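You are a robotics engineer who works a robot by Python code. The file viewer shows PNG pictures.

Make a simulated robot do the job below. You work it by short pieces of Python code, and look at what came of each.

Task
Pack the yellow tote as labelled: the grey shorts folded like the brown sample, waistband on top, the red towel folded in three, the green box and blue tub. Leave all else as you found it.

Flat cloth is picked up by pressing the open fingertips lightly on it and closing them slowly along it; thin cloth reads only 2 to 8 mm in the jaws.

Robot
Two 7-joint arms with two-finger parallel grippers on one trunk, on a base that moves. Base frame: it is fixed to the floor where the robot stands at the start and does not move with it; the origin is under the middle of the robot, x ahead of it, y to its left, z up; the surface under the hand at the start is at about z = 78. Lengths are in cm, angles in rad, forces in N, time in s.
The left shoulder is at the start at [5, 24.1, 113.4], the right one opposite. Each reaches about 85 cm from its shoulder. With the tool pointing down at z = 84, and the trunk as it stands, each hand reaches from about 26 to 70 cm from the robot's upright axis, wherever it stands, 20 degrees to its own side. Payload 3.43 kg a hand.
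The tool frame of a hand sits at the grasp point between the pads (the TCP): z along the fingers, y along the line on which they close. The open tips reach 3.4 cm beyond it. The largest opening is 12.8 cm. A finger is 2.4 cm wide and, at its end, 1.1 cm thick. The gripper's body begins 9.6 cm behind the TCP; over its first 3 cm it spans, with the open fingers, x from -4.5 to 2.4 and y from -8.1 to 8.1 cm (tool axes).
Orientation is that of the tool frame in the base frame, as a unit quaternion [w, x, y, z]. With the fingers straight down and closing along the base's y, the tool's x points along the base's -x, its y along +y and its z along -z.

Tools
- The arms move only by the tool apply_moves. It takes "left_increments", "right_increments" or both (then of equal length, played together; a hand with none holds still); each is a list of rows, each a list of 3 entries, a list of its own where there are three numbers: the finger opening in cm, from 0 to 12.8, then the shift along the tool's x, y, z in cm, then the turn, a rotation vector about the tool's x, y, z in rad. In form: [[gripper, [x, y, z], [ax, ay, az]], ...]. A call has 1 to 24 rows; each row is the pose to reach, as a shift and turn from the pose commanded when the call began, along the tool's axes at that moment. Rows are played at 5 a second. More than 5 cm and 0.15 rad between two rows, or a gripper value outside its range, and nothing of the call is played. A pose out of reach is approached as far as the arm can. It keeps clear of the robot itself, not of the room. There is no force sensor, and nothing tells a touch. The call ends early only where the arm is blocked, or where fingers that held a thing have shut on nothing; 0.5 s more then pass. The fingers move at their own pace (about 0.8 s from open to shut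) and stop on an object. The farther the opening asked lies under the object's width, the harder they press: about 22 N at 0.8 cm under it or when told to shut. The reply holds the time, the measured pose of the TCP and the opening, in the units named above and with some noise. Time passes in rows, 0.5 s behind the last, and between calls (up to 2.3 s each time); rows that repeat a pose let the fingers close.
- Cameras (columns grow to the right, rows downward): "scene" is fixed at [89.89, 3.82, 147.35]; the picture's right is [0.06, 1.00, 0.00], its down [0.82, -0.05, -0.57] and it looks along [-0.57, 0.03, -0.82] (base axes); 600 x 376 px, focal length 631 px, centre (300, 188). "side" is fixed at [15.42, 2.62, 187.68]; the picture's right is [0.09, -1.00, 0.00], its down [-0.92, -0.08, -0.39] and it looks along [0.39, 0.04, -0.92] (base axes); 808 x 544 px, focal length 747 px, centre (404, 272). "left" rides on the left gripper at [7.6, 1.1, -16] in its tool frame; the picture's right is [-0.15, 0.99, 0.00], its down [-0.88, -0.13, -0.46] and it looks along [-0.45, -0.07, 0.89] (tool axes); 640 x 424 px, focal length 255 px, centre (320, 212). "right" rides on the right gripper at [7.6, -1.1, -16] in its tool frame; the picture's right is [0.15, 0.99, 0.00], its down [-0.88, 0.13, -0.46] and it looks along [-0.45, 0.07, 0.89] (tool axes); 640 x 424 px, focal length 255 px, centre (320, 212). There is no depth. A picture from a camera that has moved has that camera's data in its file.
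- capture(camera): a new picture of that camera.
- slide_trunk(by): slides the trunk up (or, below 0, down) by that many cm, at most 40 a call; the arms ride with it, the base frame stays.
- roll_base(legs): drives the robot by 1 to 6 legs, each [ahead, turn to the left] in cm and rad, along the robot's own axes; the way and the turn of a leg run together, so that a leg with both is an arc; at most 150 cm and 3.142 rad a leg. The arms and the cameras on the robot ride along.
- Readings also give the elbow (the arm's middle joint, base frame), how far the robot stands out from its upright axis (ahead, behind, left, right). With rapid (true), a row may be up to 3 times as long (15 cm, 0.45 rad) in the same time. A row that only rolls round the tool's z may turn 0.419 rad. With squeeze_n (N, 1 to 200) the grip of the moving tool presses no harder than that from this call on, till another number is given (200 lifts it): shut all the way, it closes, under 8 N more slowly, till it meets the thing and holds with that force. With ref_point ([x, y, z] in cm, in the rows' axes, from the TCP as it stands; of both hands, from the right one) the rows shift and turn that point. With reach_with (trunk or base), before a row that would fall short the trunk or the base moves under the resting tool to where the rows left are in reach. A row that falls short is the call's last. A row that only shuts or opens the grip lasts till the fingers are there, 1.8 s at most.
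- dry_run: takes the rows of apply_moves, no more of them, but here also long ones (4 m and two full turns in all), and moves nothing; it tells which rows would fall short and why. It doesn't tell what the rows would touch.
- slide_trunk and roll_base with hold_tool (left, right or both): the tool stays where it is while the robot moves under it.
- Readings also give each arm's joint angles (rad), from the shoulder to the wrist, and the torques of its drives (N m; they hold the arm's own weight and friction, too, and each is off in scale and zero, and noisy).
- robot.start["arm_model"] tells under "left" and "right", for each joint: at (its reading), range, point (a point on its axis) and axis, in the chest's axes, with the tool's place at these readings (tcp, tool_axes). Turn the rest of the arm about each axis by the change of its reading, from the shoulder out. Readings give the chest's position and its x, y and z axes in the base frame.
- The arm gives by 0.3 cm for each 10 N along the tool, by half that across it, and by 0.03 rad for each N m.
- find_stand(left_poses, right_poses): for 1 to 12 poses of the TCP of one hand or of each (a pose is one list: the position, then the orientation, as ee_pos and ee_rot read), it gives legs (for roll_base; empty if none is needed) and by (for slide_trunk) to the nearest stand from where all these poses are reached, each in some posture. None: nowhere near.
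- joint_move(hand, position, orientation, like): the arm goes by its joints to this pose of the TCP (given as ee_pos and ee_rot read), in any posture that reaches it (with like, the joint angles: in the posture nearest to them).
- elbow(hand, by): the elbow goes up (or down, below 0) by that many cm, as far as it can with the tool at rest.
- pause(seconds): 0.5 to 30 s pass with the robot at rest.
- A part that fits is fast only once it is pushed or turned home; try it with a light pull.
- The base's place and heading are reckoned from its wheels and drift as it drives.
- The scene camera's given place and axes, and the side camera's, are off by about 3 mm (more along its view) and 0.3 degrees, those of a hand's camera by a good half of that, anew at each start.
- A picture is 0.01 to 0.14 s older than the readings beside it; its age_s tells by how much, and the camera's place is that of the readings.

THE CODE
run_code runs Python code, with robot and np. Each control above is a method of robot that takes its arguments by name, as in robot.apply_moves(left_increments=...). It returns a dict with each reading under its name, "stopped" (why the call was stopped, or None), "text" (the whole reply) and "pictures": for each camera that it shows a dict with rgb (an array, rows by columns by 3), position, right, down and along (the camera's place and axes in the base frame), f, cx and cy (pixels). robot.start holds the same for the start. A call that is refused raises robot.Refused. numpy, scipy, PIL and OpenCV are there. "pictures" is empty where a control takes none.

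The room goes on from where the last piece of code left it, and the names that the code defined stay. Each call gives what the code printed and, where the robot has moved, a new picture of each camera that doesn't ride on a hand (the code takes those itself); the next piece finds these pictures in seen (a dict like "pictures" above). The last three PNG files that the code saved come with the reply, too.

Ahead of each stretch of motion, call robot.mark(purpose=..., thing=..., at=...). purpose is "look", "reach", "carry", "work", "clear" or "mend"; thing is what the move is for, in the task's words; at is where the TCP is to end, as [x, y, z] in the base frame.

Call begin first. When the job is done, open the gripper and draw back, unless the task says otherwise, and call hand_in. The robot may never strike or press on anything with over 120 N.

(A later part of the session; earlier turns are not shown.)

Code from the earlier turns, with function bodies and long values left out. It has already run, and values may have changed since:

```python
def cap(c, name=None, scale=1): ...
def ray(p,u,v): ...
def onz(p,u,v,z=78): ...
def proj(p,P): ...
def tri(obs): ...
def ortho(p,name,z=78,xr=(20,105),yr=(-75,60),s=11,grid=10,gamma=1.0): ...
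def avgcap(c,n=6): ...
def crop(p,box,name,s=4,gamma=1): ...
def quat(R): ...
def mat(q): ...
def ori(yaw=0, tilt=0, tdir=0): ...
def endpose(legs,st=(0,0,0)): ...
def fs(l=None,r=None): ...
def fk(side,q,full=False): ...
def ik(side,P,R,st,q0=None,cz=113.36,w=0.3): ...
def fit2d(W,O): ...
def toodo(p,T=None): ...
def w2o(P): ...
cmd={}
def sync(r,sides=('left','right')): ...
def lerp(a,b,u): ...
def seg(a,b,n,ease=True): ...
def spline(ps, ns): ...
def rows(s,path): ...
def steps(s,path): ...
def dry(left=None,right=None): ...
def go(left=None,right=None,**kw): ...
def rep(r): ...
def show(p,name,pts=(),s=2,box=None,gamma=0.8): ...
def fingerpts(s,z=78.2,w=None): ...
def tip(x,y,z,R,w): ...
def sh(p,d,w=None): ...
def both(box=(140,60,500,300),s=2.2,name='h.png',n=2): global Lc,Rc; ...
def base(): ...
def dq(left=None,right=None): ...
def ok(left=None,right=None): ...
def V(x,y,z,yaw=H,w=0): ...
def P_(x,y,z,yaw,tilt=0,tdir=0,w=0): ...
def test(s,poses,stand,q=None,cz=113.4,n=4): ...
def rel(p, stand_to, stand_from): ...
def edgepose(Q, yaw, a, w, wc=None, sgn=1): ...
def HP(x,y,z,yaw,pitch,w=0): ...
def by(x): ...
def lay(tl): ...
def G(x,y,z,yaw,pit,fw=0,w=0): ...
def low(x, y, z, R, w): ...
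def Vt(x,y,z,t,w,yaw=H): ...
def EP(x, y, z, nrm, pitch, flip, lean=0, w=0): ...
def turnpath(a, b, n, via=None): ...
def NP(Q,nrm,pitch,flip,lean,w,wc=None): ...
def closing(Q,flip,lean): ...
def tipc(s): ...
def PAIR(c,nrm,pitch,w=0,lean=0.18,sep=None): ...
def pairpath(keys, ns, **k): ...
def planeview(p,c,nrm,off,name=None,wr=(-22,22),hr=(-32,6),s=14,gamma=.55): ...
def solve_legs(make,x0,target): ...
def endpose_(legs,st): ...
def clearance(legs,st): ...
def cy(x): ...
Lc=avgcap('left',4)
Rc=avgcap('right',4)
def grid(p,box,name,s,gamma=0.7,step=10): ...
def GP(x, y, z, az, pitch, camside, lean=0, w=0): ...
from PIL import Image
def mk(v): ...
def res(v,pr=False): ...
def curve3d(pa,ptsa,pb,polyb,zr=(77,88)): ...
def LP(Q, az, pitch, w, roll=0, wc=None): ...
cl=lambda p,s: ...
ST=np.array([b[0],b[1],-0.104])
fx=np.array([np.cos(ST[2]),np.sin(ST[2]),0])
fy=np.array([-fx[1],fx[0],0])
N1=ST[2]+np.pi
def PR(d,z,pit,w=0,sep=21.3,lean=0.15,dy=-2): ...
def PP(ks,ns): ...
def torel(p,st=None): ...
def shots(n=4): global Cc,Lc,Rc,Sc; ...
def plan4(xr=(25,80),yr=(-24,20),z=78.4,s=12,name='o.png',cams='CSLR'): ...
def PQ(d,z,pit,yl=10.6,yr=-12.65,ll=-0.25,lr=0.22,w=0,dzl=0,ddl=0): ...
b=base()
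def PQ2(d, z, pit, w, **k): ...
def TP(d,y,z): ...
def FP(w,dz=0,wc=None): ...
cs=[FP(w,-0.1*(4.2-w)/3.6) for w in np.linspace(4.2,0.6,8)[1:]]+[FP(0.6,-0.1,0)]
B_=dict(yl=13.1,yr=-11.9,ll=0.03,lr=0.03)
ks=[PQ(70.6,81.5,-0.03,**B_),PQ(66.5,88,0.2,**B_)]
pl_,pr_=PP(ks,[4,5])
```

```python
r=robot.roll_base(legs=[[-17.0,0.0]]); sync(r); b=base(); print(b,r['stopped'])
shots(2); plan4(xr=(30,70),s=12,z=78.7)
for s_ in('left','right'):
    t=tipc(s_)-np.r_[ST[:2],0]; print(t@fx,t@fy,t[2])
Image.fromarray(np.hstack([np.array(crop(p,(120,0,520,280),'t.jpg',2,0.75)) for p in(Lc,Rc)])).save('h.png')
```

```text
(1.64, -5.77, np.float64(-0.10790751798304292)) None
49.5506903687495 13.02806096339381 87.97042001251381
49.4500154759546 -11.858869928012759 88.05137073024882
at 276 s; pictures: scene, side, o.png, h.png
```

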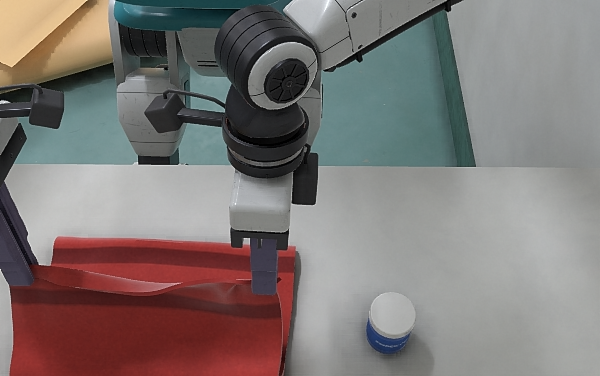

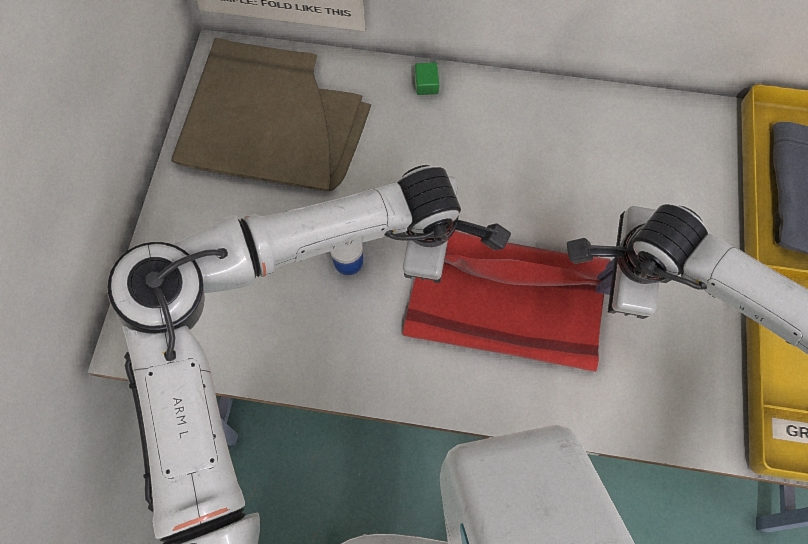

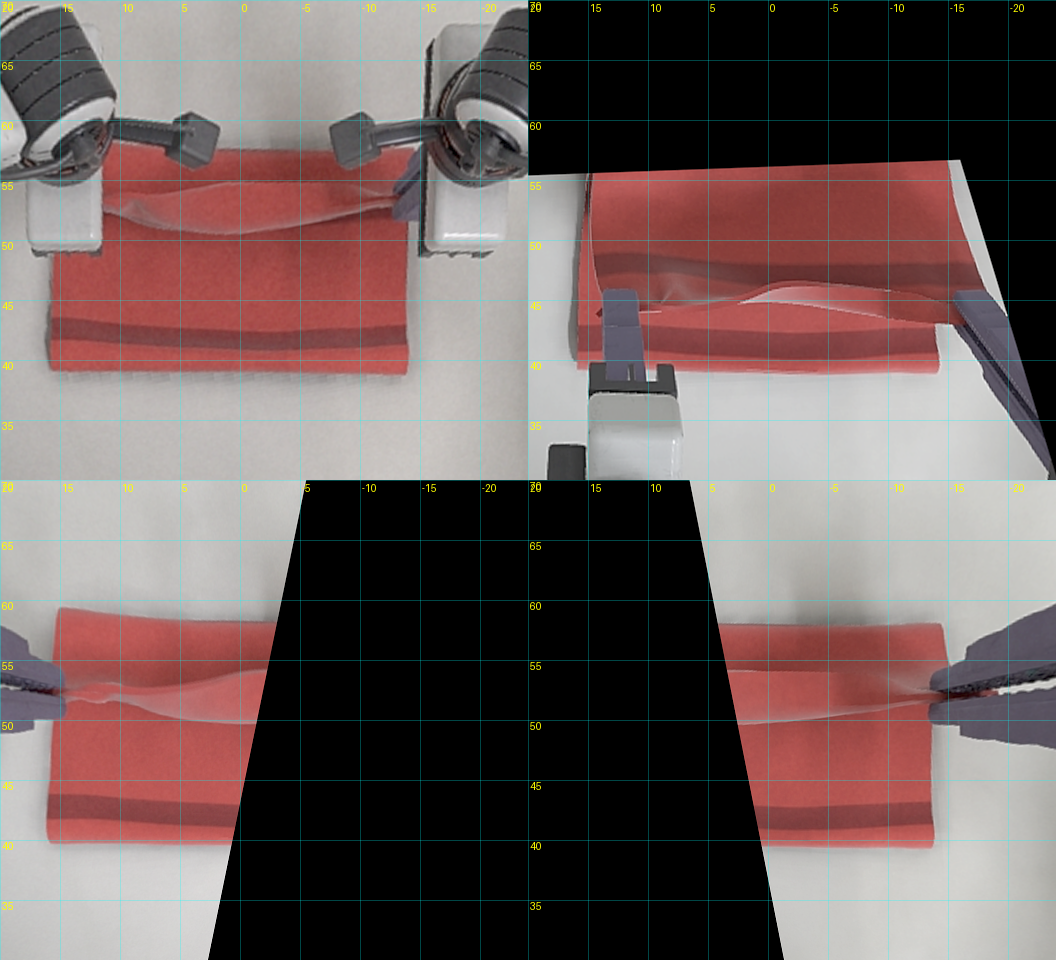

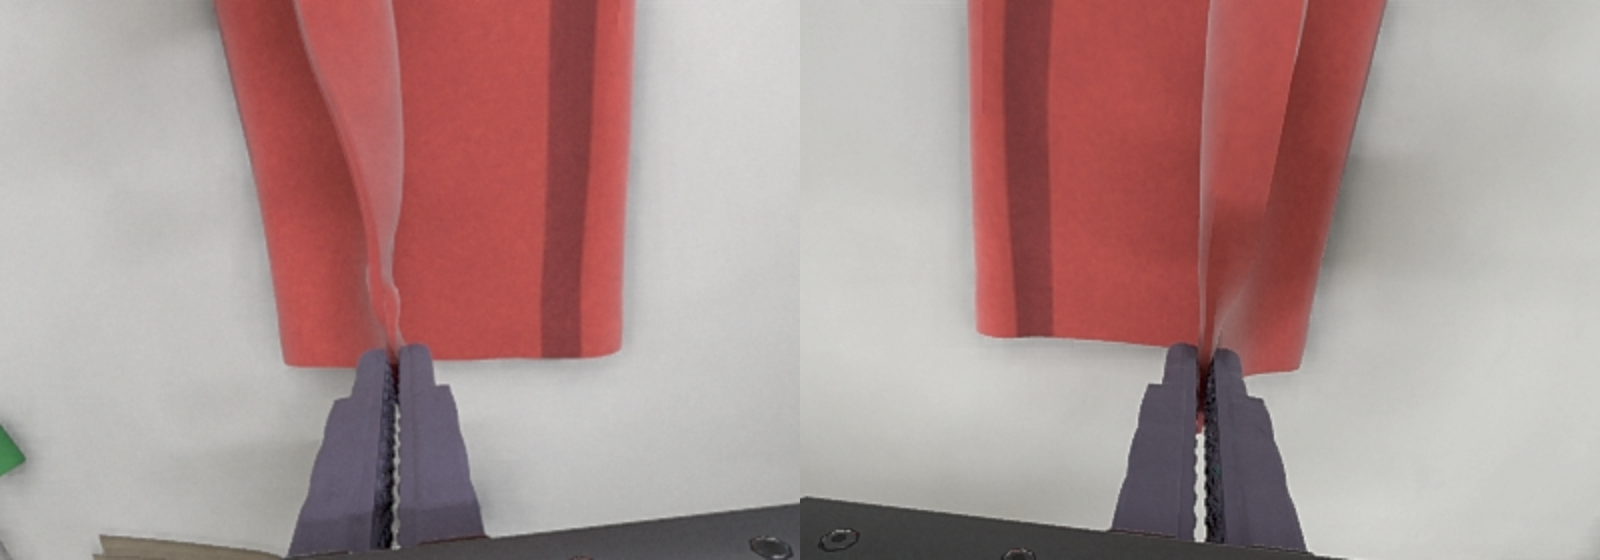

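```python
ks=[PQ(46.8,84.3,0.6,yl=13.7,yr=-11.9,ll=0.05,lr=0.05,ddl=-0.5),PQ(45.2,80.3,0.95,yl=14.0,yr=-11.8,ll=0.05,lr=0.05,ddl=-0.9)]
test('left',[k[0] for k in ks],b); test('right',[k[1] for k in ks],b)
pl_,pr_=PP(ks,[5,5])
if ok(pl_,pr_):
    r=go(pl_,pr_)
    shots(2); plan4(xr=(30,70),s=14,z=79.0,cams='CS')
    Image.fromarray(np.hstack([np.array(crop(p,(120,0,520,280),'t.jpg',2,0.75)) for p in(Lc,Rc)])).save('h.png')
```

```text
[53.  3. 87.] [ 1.65  0.72 -1.9   2.1  -2.29  1.2   0.01] 0.0 [ 35.6  33.9 114.7]
   [50.  3. 82.] [ 1.85  0.31 -2.54  2.23 -2.83  1.31  0.88] 1.61 [ 39.1  22.9 119.9]
   [ 51. -23.  87.] [ 1.67  0.64 -1.92  2.06 -2.27  1.19  0.04] 0.0 [ 27.9 -50.  115.4]
   [ 48. -23.  82.] [ 1.84  0.24 -2.54  2.18 -2.83  1.29  0.92] 0.65 [ 32.9 -39.8 119.9]
left 1.31 0.08 10; right 1.21 0.08 10; left hand would fall short: row 10 (row 10: joint 3, 5 at its end (1 is at the shoulder); short by 0.8 cm and 0.052 rad; another posture of the arm reaches the last pose; with reach_with the robot looks for a place from which the rows are in reach)
at 276 s; pictures: scene, side
```

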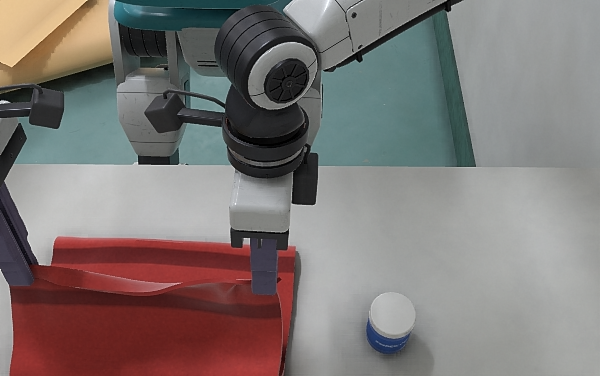

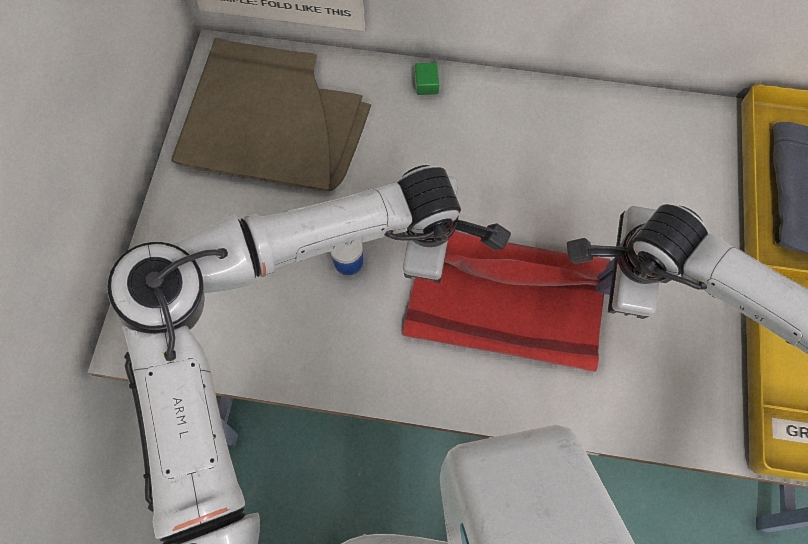

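```python
for pit,ln in((0.8,0.05),(0.8,0.15),(0.72,0.1)):
    C_=dict(yl=14.0,yr=-11.8,ll=ln,lr=ln,ddl=-0.9)
    ks=[PQ(46.8,84.3,0.55,yl=13.7,yr=-11.9,ll=ln,lr=ln,ddl=-0.5),PQ(45.2,80.3,pit,**C_),PQ2(45.2,80.3,pit,2.5,**C_),PQ2(40.5,81.3,pit-0.25,2.5,**C_)]
    print(pit,ln); test('left',[k[0] for k in ks],b)
    pl_,pr_=PP(ks,[5,5,1,5]); ok(pl_,pr_)
```

```text
0.8 0.05
   [53.  3. 87.] [ 1.68  0.71 -1.9   2.07 -2.2   1.18 -0.04] 0.0 [ 35.8  33.7 115.4]
   [51.  3. 83.] [ 1.47  0.72 -2.02  2.22 -2.8   1.29  0.27] 0.0 [ 35.3  34.1 110.2]
   [51.  3. 83.] [ 1.5   0.73 -2.01  2.21 -2.77  1.28  0.25] 0.0 [ 35.4  34.2 110.7]
   [47.  4. 85.] [ 1.6   0.76 -1.94  2.26 -2.35  1.26  0.11] 0.0 [ 35.1  34.9 113.5]
left 1.71 0.07 16; right 1.71 0.07 16; every row is in reach
0.8 0.15
   [53.  3. 87.] [ 1.64  0.8  -1.88  2.08 -2.2   1.06 -0.12] 0.0 [ 34.2  36.1 114.5]
   [51.  4. 83.] [ 1.48  0.82 -2.03  2.23 -2.83  1.13  0.23] 0.3 [ 33.6  36.6 110.5]
   [51.  4. 83.] [ 1.48  0.83 -2.01  2.23 -2.82  1.12  0.21] 0.0 [ 33.6  36.8 110.6]
   [47.  4. 85.] [ 1.62  0.85 -1.97  2.27 -2.37  1.11  0.06] 0.0 [ 33.3  37.3 113.7]
left 1.71 0.074 16; right 1.71 0.073 16; every row is in reach
0.72 0.1
   [53.  3. 87.] [ 1.66  0.76 -1.89  2.08 -2.2   1.12 -0.08] 0.0 [ 35.   34.9 114.9]
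   [51.  3. 83.] [ 1.49  0.78 -1.97  2.21 -2.68  1.18  0.17] 0.0 [ 34.4  35.6 110.7]
   [52.  3. 84.] [ 1.51  0.78 -1.96  2.19 -2.64  1.17  0.15] 0.0 [ 34.5  35.6 111.2]
   [48.  4. 85.] [ 1.62  0.8  -1.91  2.21 -2.22  1.17 -0.01] 0.0 [ 34.3  36.  113.8]
left 1.74 0.071 16; right 1.74 0.071 16; every row is in reach
at 276 s; pictures: scene, side
```

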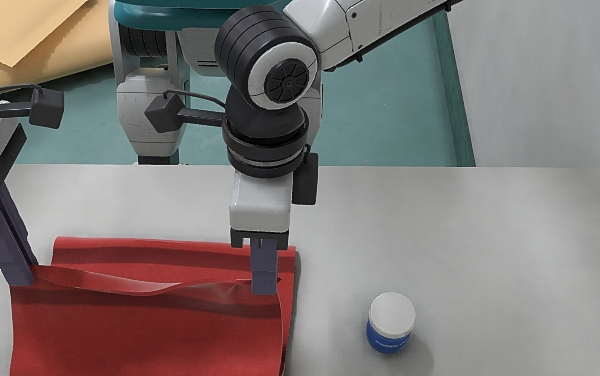

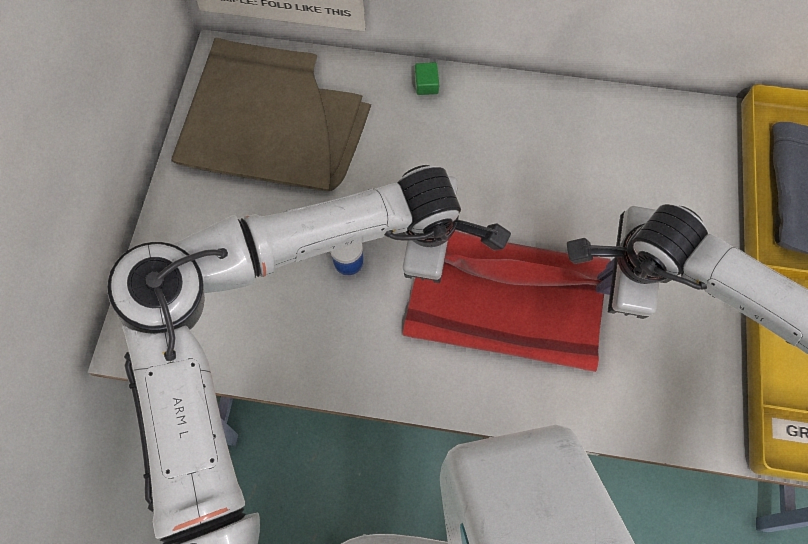

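```python
C_=dict(yl=14.0,yr=-11.8,ll=0.05,lr=0.05,ddl=-0.9)
ks=[PQ(46.8,84.3,0.55,yl=13.7,yr=-11.9,ll=0.05,lr=0.05,ddl=-0.5),PQ(45.2,80.3,0.78,**C_)]
pl_,pr_=PP(ks,[5,5])
if ok(pl_,pr_):
    r=go(pl_,pr_)
    shots(2); plan4(xr=(30,70),s=14,z=79.0,cams='CS')
    Image.fromarray(np.hstack([np.array(crop(p,(120,0,520,280),'t.jpg',2,0.75)) for p in(Lc,Rc)])).save('h.png')
```

```text
left 1.3 0.07 10; right 1.2 0.07 10; every row is in reach
t 278.9 chest [1.6, -5.77, 113.16]
left [50.67, 3.29, 82.79] err [0.11 0.01 0.08] rot [ 0.004 -0.     0.002] w 0.36 elb [36.2, 33.0, 112.8] tq [10.87, -0.81, 5.55, 0.52, -0.62, 0.27, 0.04]
right [48.82, -22.77, 82.69] err [ 0.08  0.04 -0.02] rot [ 0.002 -0.001  0.005] w 0.47 elb [29.1, -48.6, 113.7] tq [11.8, 0.7, 5.33, 0.72, -0.94, 0.67, -0.03]
at 279 s; pictures: scene, side, o.png, h.png
```

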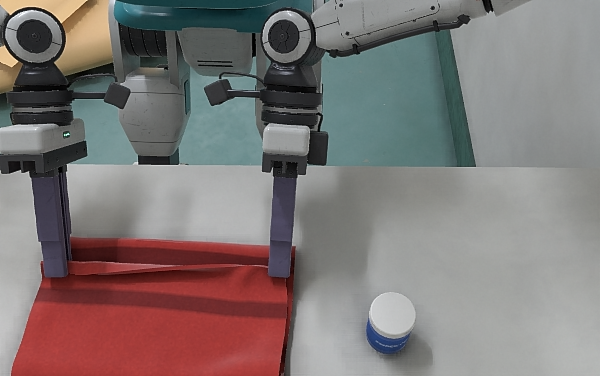

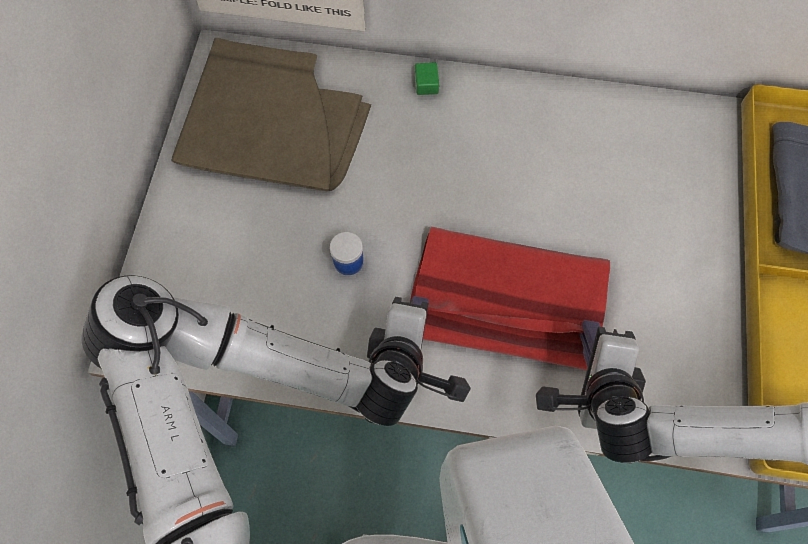

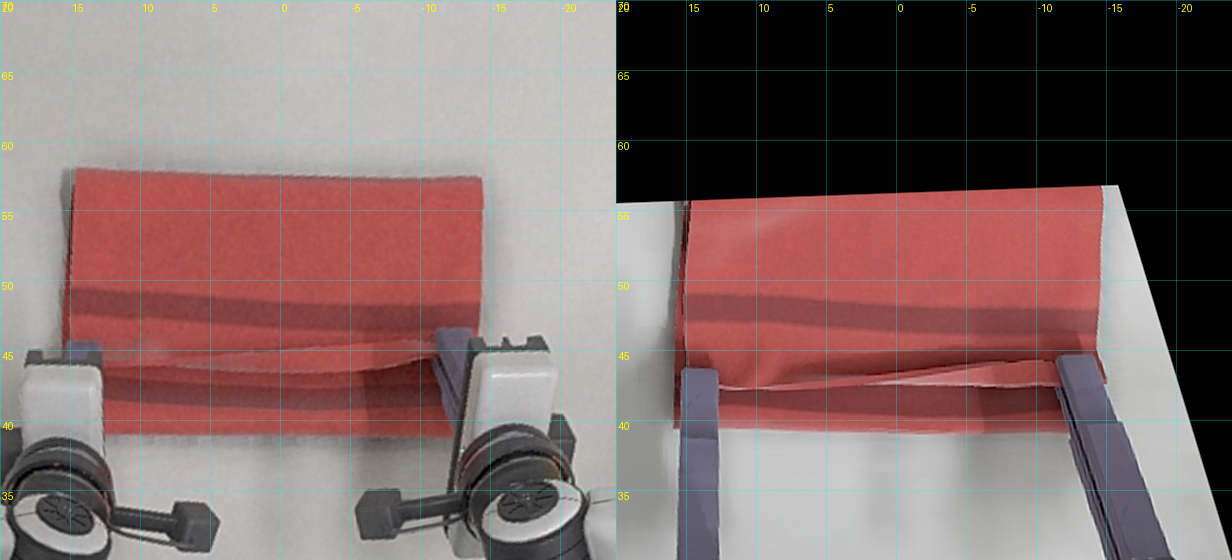

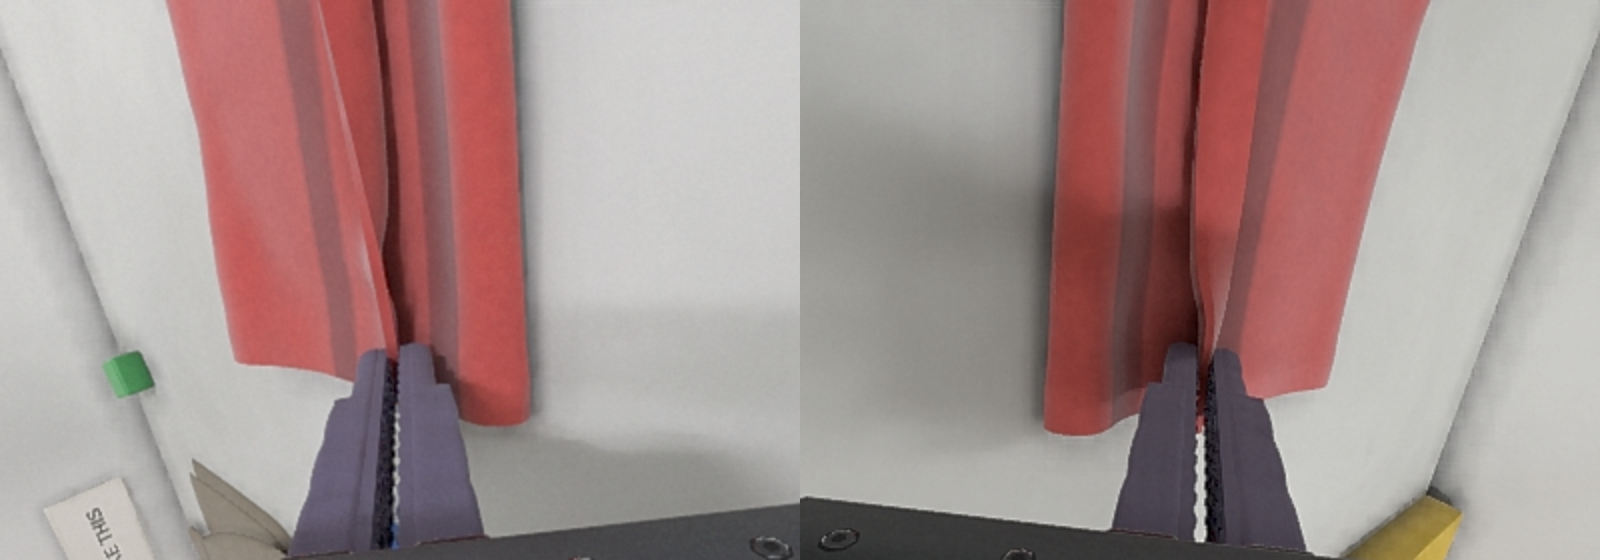

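```python
ks=[PQ2(45.2,80.3,0.78,3.0,**C_),PQ2(42.3,81.2,0.62,3.0,**C_),PQ2(38.5,84.5,0.4,4,**C_)]
pl_,pr_=PP(ks,[1,4,4])
if ok(pl_,pr_):
    robot.mark(purpose='clear',thing='red towel',at=np.round(ks[-1][0][0],1).tolist())
    r=go(pl_,pr_)
    shots(4); plan4(xr=(32,64),s=16,z=79.0)
    Image.fromarray(np.hstack([np.array(crop(p,(120,0,520,280),'t.jpg',2,0.75)) for p in(Lc,Rc)])).save('h.png')
```

```text
left 1.34 0.055 9; right 1.34 0.055 9; every row is in reach
t 281.3 chest [1.6, -5.77, 113.04]
left [46.64, 3.71, 88.49] err [0.02 0.02 0.15] rot [ 0.001 -0.003 -0.003] w 4.08 elb [34.6, 34.4, 119.1] tq [10.63, -1.86, 6.04, -0.94, -0.56, -0.09, 0.09]
right [44.93, -22.42, 88.38] err [ 0.12 -0.02  0.04] rot [0.003 0.003 0.001] w 4.06 elb [27.1, -49.8, 120.0] tq [11.56, -1.54, 4.72, -0.76, -0.58, -0.05, 0.06]
at 281 s; pictures: scene, side, o.png, h.png
```

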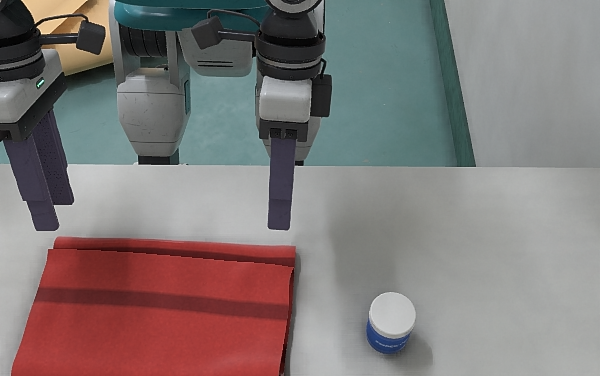

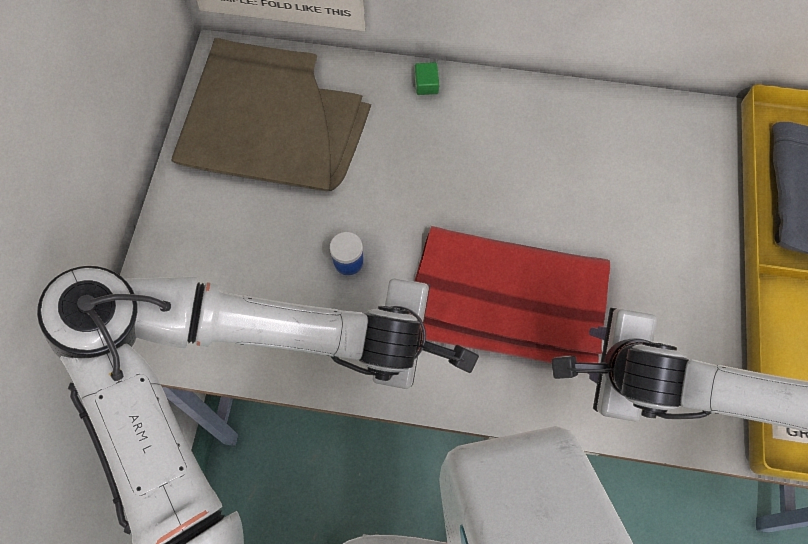

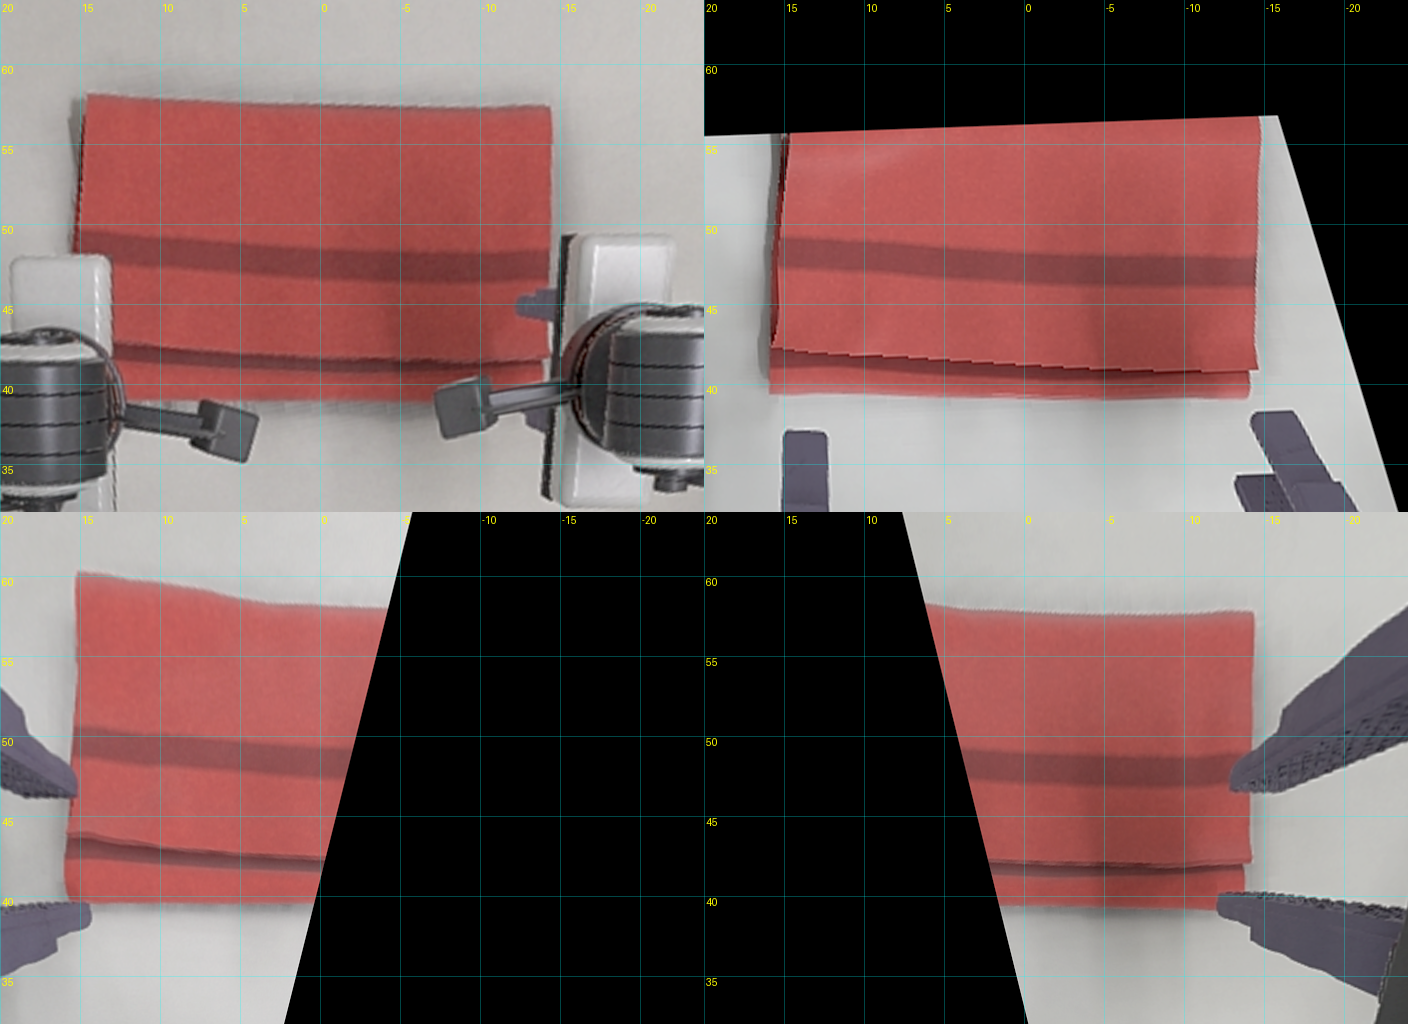

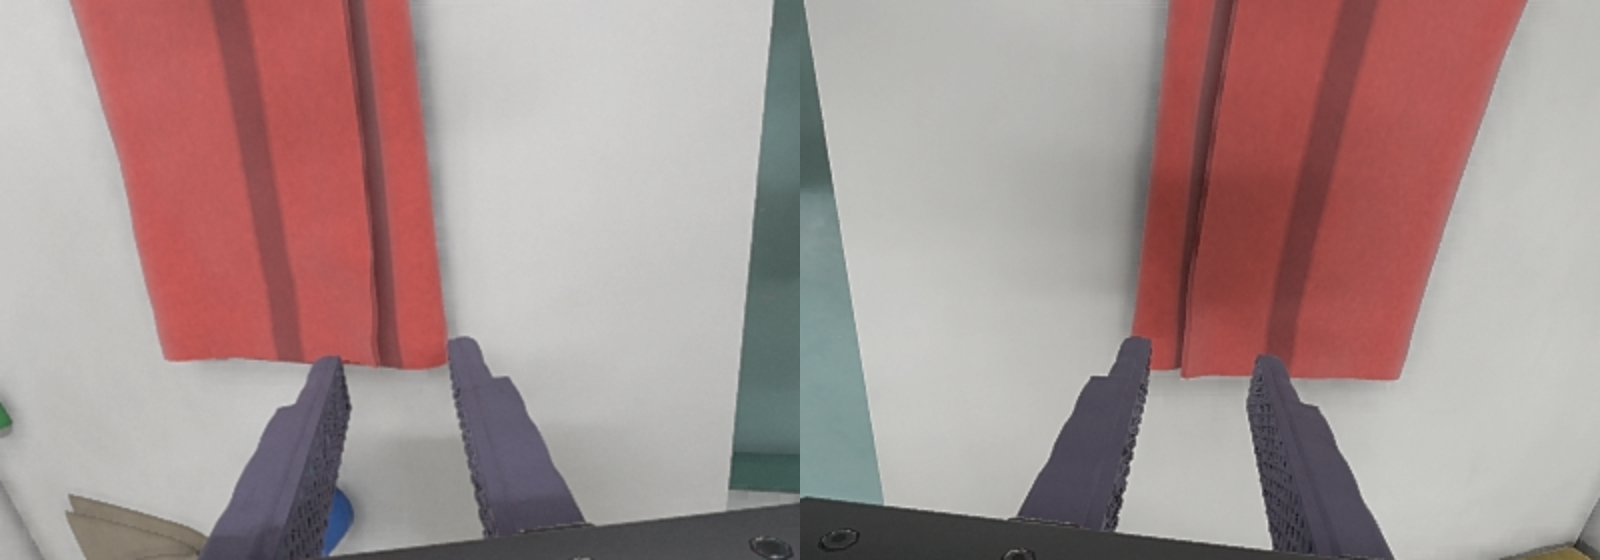

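```python
def CP(w,pit,dz=0,wc=None):
    return NP(TP(46.1,12.7,78.8+dz),N1,pit,0,0.03,w,w if wc is None else wc),NP(TP(45.7,-11.0,78.8+dz),N1,pit,1,-0.03,w,w if wc is None else wc)
ks=[CP(7.4,0.2,3.2),CP(7.4,0.105)]
for p in ks[-1]:
    for sg in(1,-1):
        T=p[0]+3.4*p[1][:,2]+sg*3.7*p[1][:,1]-np.r_[ST[:2],0]; print(np.round([T@fx,T@fy,T[2]],2))
pl_,pr_=PP(ks,[4,4])
if ok(pl_,pr_):
    robot.mark(purpose='reach',thing='red towel',at=np.round(ks[-1][0][0],1).tolist())
    r=go(pl_,pr_)
    both((200,60,440,260),3.3)
```

```text
[38.74 12.7  78.02]
[46.1 12.7 78.8]
[ 45.7 -11.   78.8]
[ 38.34 -11.    78.02]
left 1.78 0.05 8; right 1.4 0.05 8; every row is in reach
t 283.4 chest [1.54, -5.78, 113.17]
left [50.7, 1.92, 82.05] err [0.13 0.01 0.26] rot [-0.003 -0.003  0.003] w 7.36 elb [37.9, 29.2, 115.8] tq [12.2, -1.32, 5.61, -0.08, -0.12, -0.25, 0.06]
right [47.79, -21.84, 81.99] err [ 0.1  -0.01  0.2 ] rot [-0.    -0.002 -0.005] w 7.36 elb [30.5, -46.1, 116.3] tq [11.79, -0.88, 4.6, -0.48, 0.22, -0.25, 0.01]
at 283 s; pictures: scene, side, h.png
```

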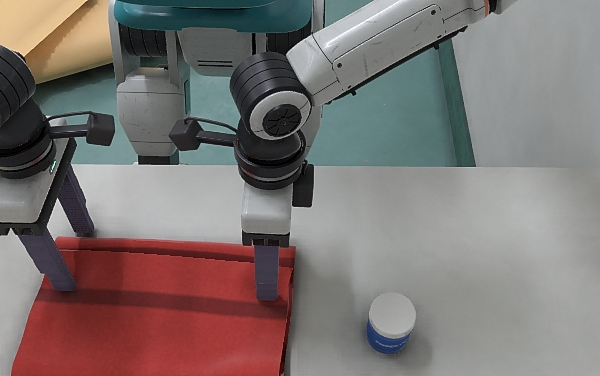

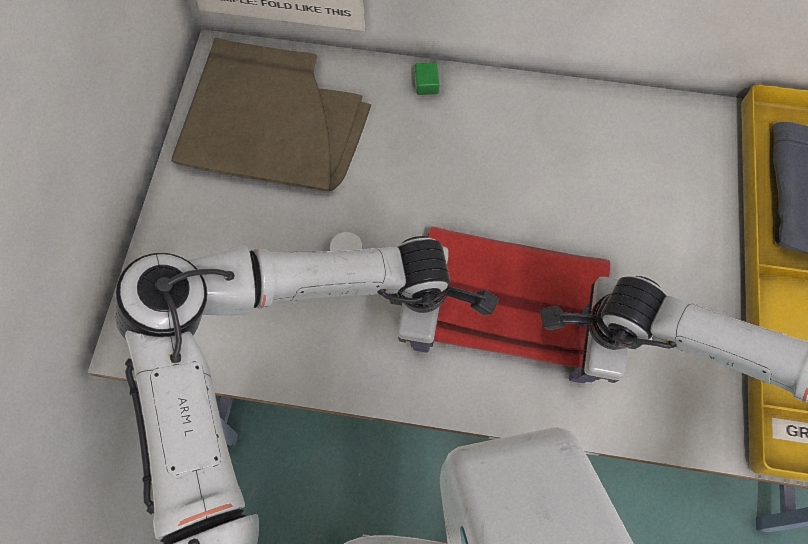

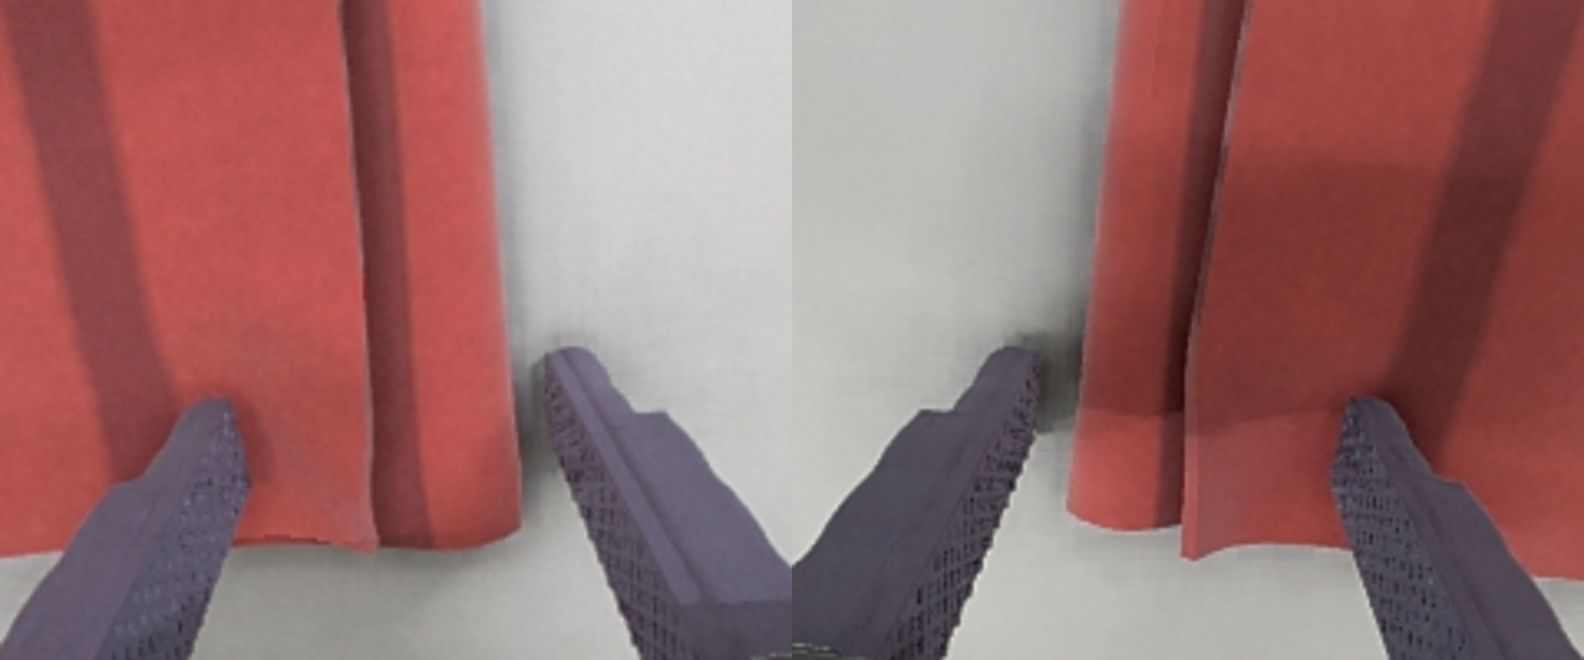

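```python
ws=np.linspace(7.4,1.4,10)[1:]
cs=[CP(w,min(0.25,0.78/w)) for w in ws]+[CP(1.4,0.25,0,0)]
pl_=[c[0] for c in cs]; pr_=[c[1] for c in cs]
if ok(pl_,pr_):
    r=go(pl_,pr_)
    both((200,20,440,260),3.3)
```

```text
left 0.33 0.038 10; right 0.33 0.038 10; every row is in reach
t 286.5 chest [1.52, -5.76, 113.16]
left [53.08, 1.56, 82.17] err [ 0.01 -0.08  0.25] rot [ 0.    -0.001  0.001] w 1.17 elb [37.9, 29.2, 115.9] tq [12.76, -0.2, 5.07, -1.18, -0.16, 0.14, -0.03]
right [50.24, -21.96, 82.25] err [0.05 0.13 0.33] rot [ 0.002 -0.001  0.005] w 0.99 elb [30.4, -46.2, 116.5] tq [11.74, 0.52, 4.07, -1.13, -0.51, -0.11, 0.02]
at 287 s; pictures: scene, side, h.png
```

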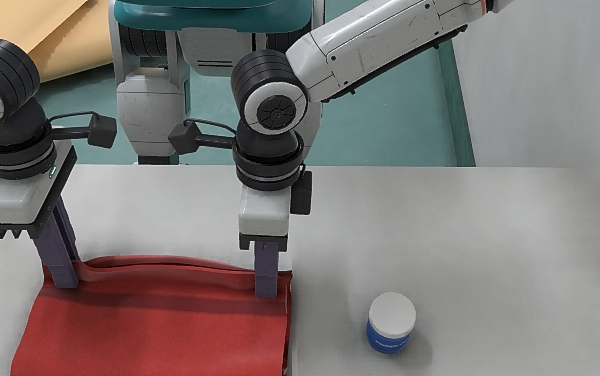

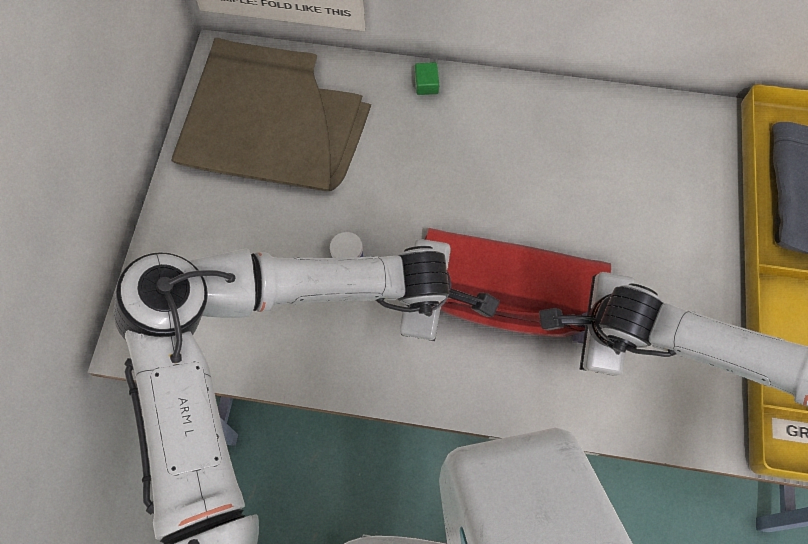

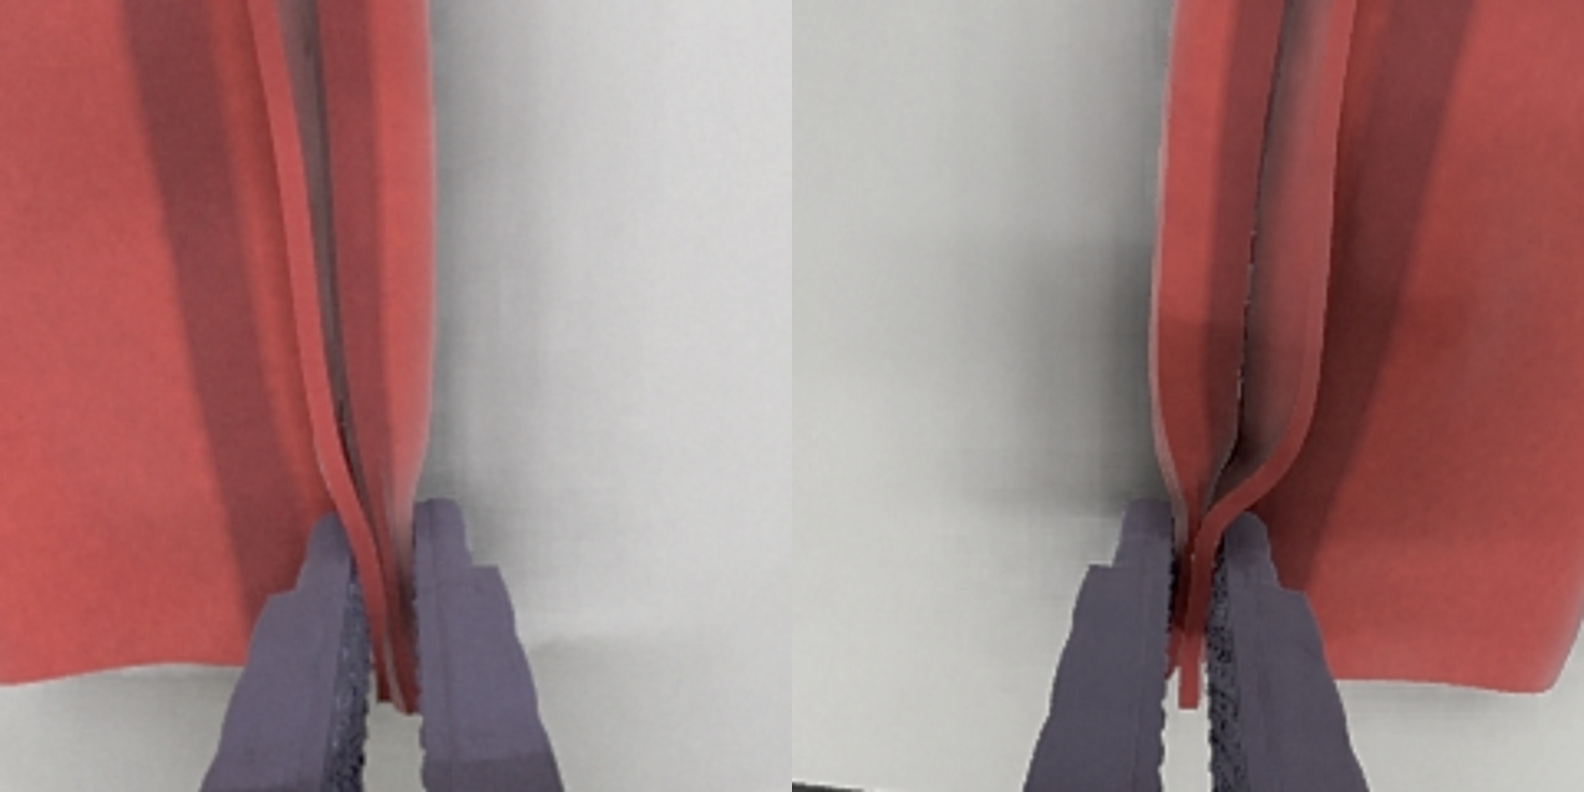

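```python
tl=tipc('left')-np.r_[ST[:2],0]; tr=tipc('right')-np.r_[ST[:2],0]; print(tl@fx,tl@fy,tr@fx,tr@fy)
D_=dict(yl=12.8,yr=-11.1,ll=0.04,lr=0.04,ddl=0.4)
ks=[PQ(46,83,0.3,**D_),PQ(50,90,0.3,**D_),PQ(52,98.5,0.2,**D_)]
pl_,pr_=PP(ks,[4,4,6])
if ok(pl_,pr_):
    robot.mark(purpose='carry',thing='red towel',at=[47.0,-55.0,83.0])
    r=go(pl_,pr_)
    shots(3); Image.fromarray(np.hstack([np.array(crop(p,(120,0,520,280),'t.jpg',2,0.75)) for p in(Lc,Rc)])).save('h.png')
    grid(Cc,(690,70,808,490),'c.png',3)
print(onz(Sc,202,40,5),onz(Sc,0,85,5))
```

```text
45.42176130480255 12.7 45.02176130480255 -11.0
left 2.26 0.017 14; right 2.26 0.017 14; every row is in reach
t 289.8 chest [1.61, -5.78, 113.08]
left [60.24, 1.04, 101.89] err [0.05 0.   0.06] rot [-0.004 -0.003 -0.002] w 1.12 elb [37.2, 26.3, 123.2] tq [15.87, -0.56, 6.11, -3.39, -0.46, 0.17, 0.05]
right [57.41, -22.95, 101.8] err [ 0.13  0.01 -0.03] rot [ 0.003 -0.004  0.002] w 0.83 elb [30.0, -43.3, 123.9] tq [15.82, 1.42, 4.51, -2.83, -0.51, 0.19, 0.05]
[-72.72693709 -16.62126479   5.        ] [-56.62940451 -78.75848832   5.        ]
at 290 s; pictures: scene, side, h.png, c.png
```

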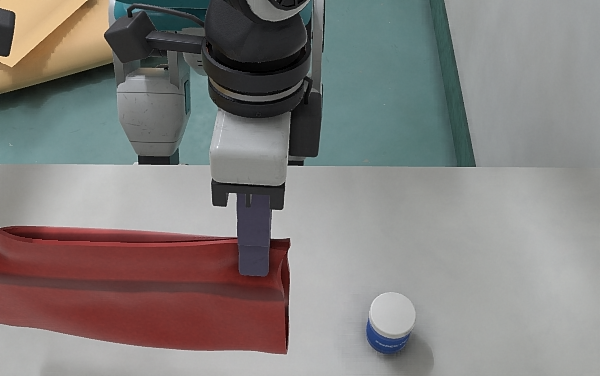

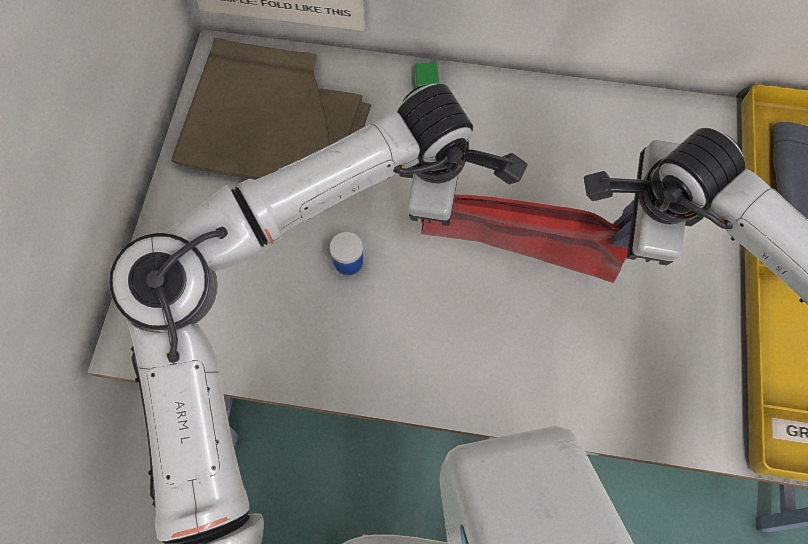

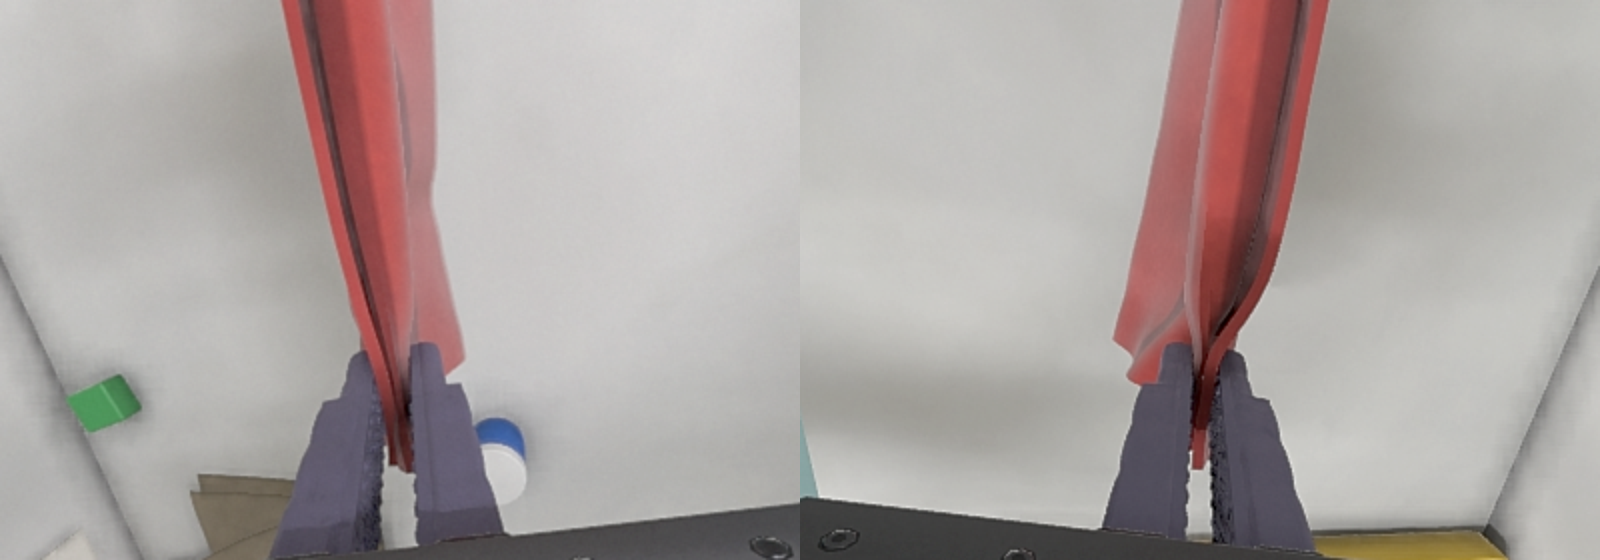

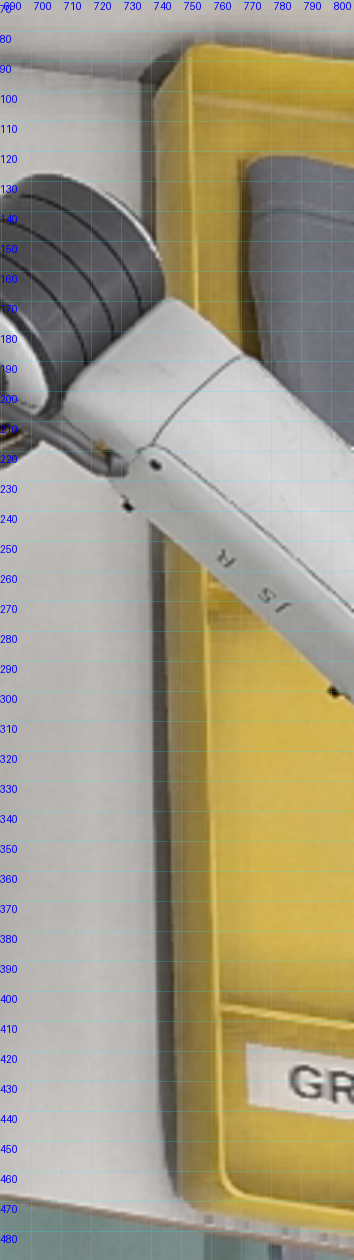

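```python
w1=onz(Cc,753.5,100,83);w2=onz(Cc,764,450,83); d1=onz(Cc,762,266,81.3); d2=onz(Cc,765,405.5,81.3); print(w1,w2,d1,d2)
hd=np.arctan2(*(w1-w2)[[1,0]]); print(hd)
ax_=np.array([np.cos(hd),np.sin(hd),0]); ay_=np.array([-ax_[1],ax_[0],0])
mid=(d1+d2)/2; cen=mid-ay_*((mid-w2)@ay_)-ay_*19.4; print(cen,(d1-d2)@ax_)
b=base()
hb=(tipc('left')+tipc('right'))/2-np.r_[b[:2],0]; relx=hb@[np.cos(b[2]),np.sin(b[2]),0]; rely=hb@[-np.sin(b[2]),np.cos(b[2]),0]; print(relx,rely)
tg=cen-ax_*50.5-ay_*rely; ST2=np.array([tg[0],tg[1],hd]); print(ST2)
legs=solve_legs(lambda v:[[5,v[0]],[v[1],0],[10,v[2]]],[-1.7,45,1.7],ST2)
print(np.round(legs,2),clearance(legs,b)-3,[endpose(legs[:i+1],b) for i in range(3)])
```

```text
[ 92.64987087 -50.65137073  83.        ] [ 33.91550714 -46.16470283  83.        ] [ 62.72619776 -49.66220156  81.3       ] [ 40.65945607 -47.76807178  81.3       ]
-0.07624107985919072
[ 50.30574344 -66.87325908  81.3       ] 22.1469096916054
58.02583812280494 1.001493294408411
[ -0.12383789 -64.02539746  -0.07624108]
[[ 5.   -1.66]
 [48.58  0.  ]
 [10.    1.7 ]] 8.3 [array([ 4.231, -9.367, -1.772]), array([ -5.455, -56.968,  -1.772]), array([ -0.124, -64.025,  -0.076])]
at 290 s; pictures: none, as the robot has not moved
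```

```python
tg=cen-ax_*45-ay_*rely; ST2=np.array([tg[0],tg[1],hd]); print(ST2)
legs=solve_legs(lambda v:[[5,v[0]],[v[1],0],[13,v[2]]],[-1.7,45,1.7],ST2)
print(np.round(legs,2),clearance(legs,b)-3,[endpose(legs[:i+1],b) for i in range(3)])
k=PQ(47,98.5,0.2,**D_); pl_=seg(cmd['left'],k[0],4); pr_=seg(cmd['right'],k[1],4)
if clearance(legs,b)-3>2.5 and ok(pl_,pr_):
    r=go(pl_,pr_)
    r=robot.roll_base(legs=[[float(a),float(t)] for a,t in legs]); sync(r); b=base(); print(b,r['stopped'],r['left_width'],r['right_width'])
    shots(3); Image.fromarray(np.hstack([np.array(crop(p,(0,0,640,300),'t.jpg',1.3,0.75)) for p in(Lc,Rc)])).save('h.png')
```

```text
[  5.36018493 -64.44431728  -0.07624108]
[[ 5.   -1.6 ]
 [46.53  0.  ]
 [13.    1.63]] 8.2 [array([ 4.372, -9.313, -1.707]), array([ -1.932, -55.414,  -1.707]), array([  5.36 , -64.444,  -0.076])]
left 1.48 0.0 4; right 1.48 0.0 4; every row is in reach
t 293.8 chest [1.61, -5.77, 113.21]
left [55.28, 1.57, 101.87] err [0.06 0.01 0.04] rot [-0.004 -0.003  0.001] w 1.12 elb [35.8, 29.2, 124.2] tq [13.73, -1.06, 6.18, -2.71, -0.32, 0.29, 0.06]
right [52.41, -22.45, 101.86] err [ 0.1  -0.01  0.03] rot [ 0.004 -0.005 -0.001] w 0.83 elb [28.2, -46.0, 124.7] tq [13.55, 0.2, 5.04, -3.07, -0.35, 0.46, -0.12]
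(7.01, -65.07, np.float64(-0.020301271352689384)) None 1.09 0.81
at 305 s; pictures: scene, side, h.png
```

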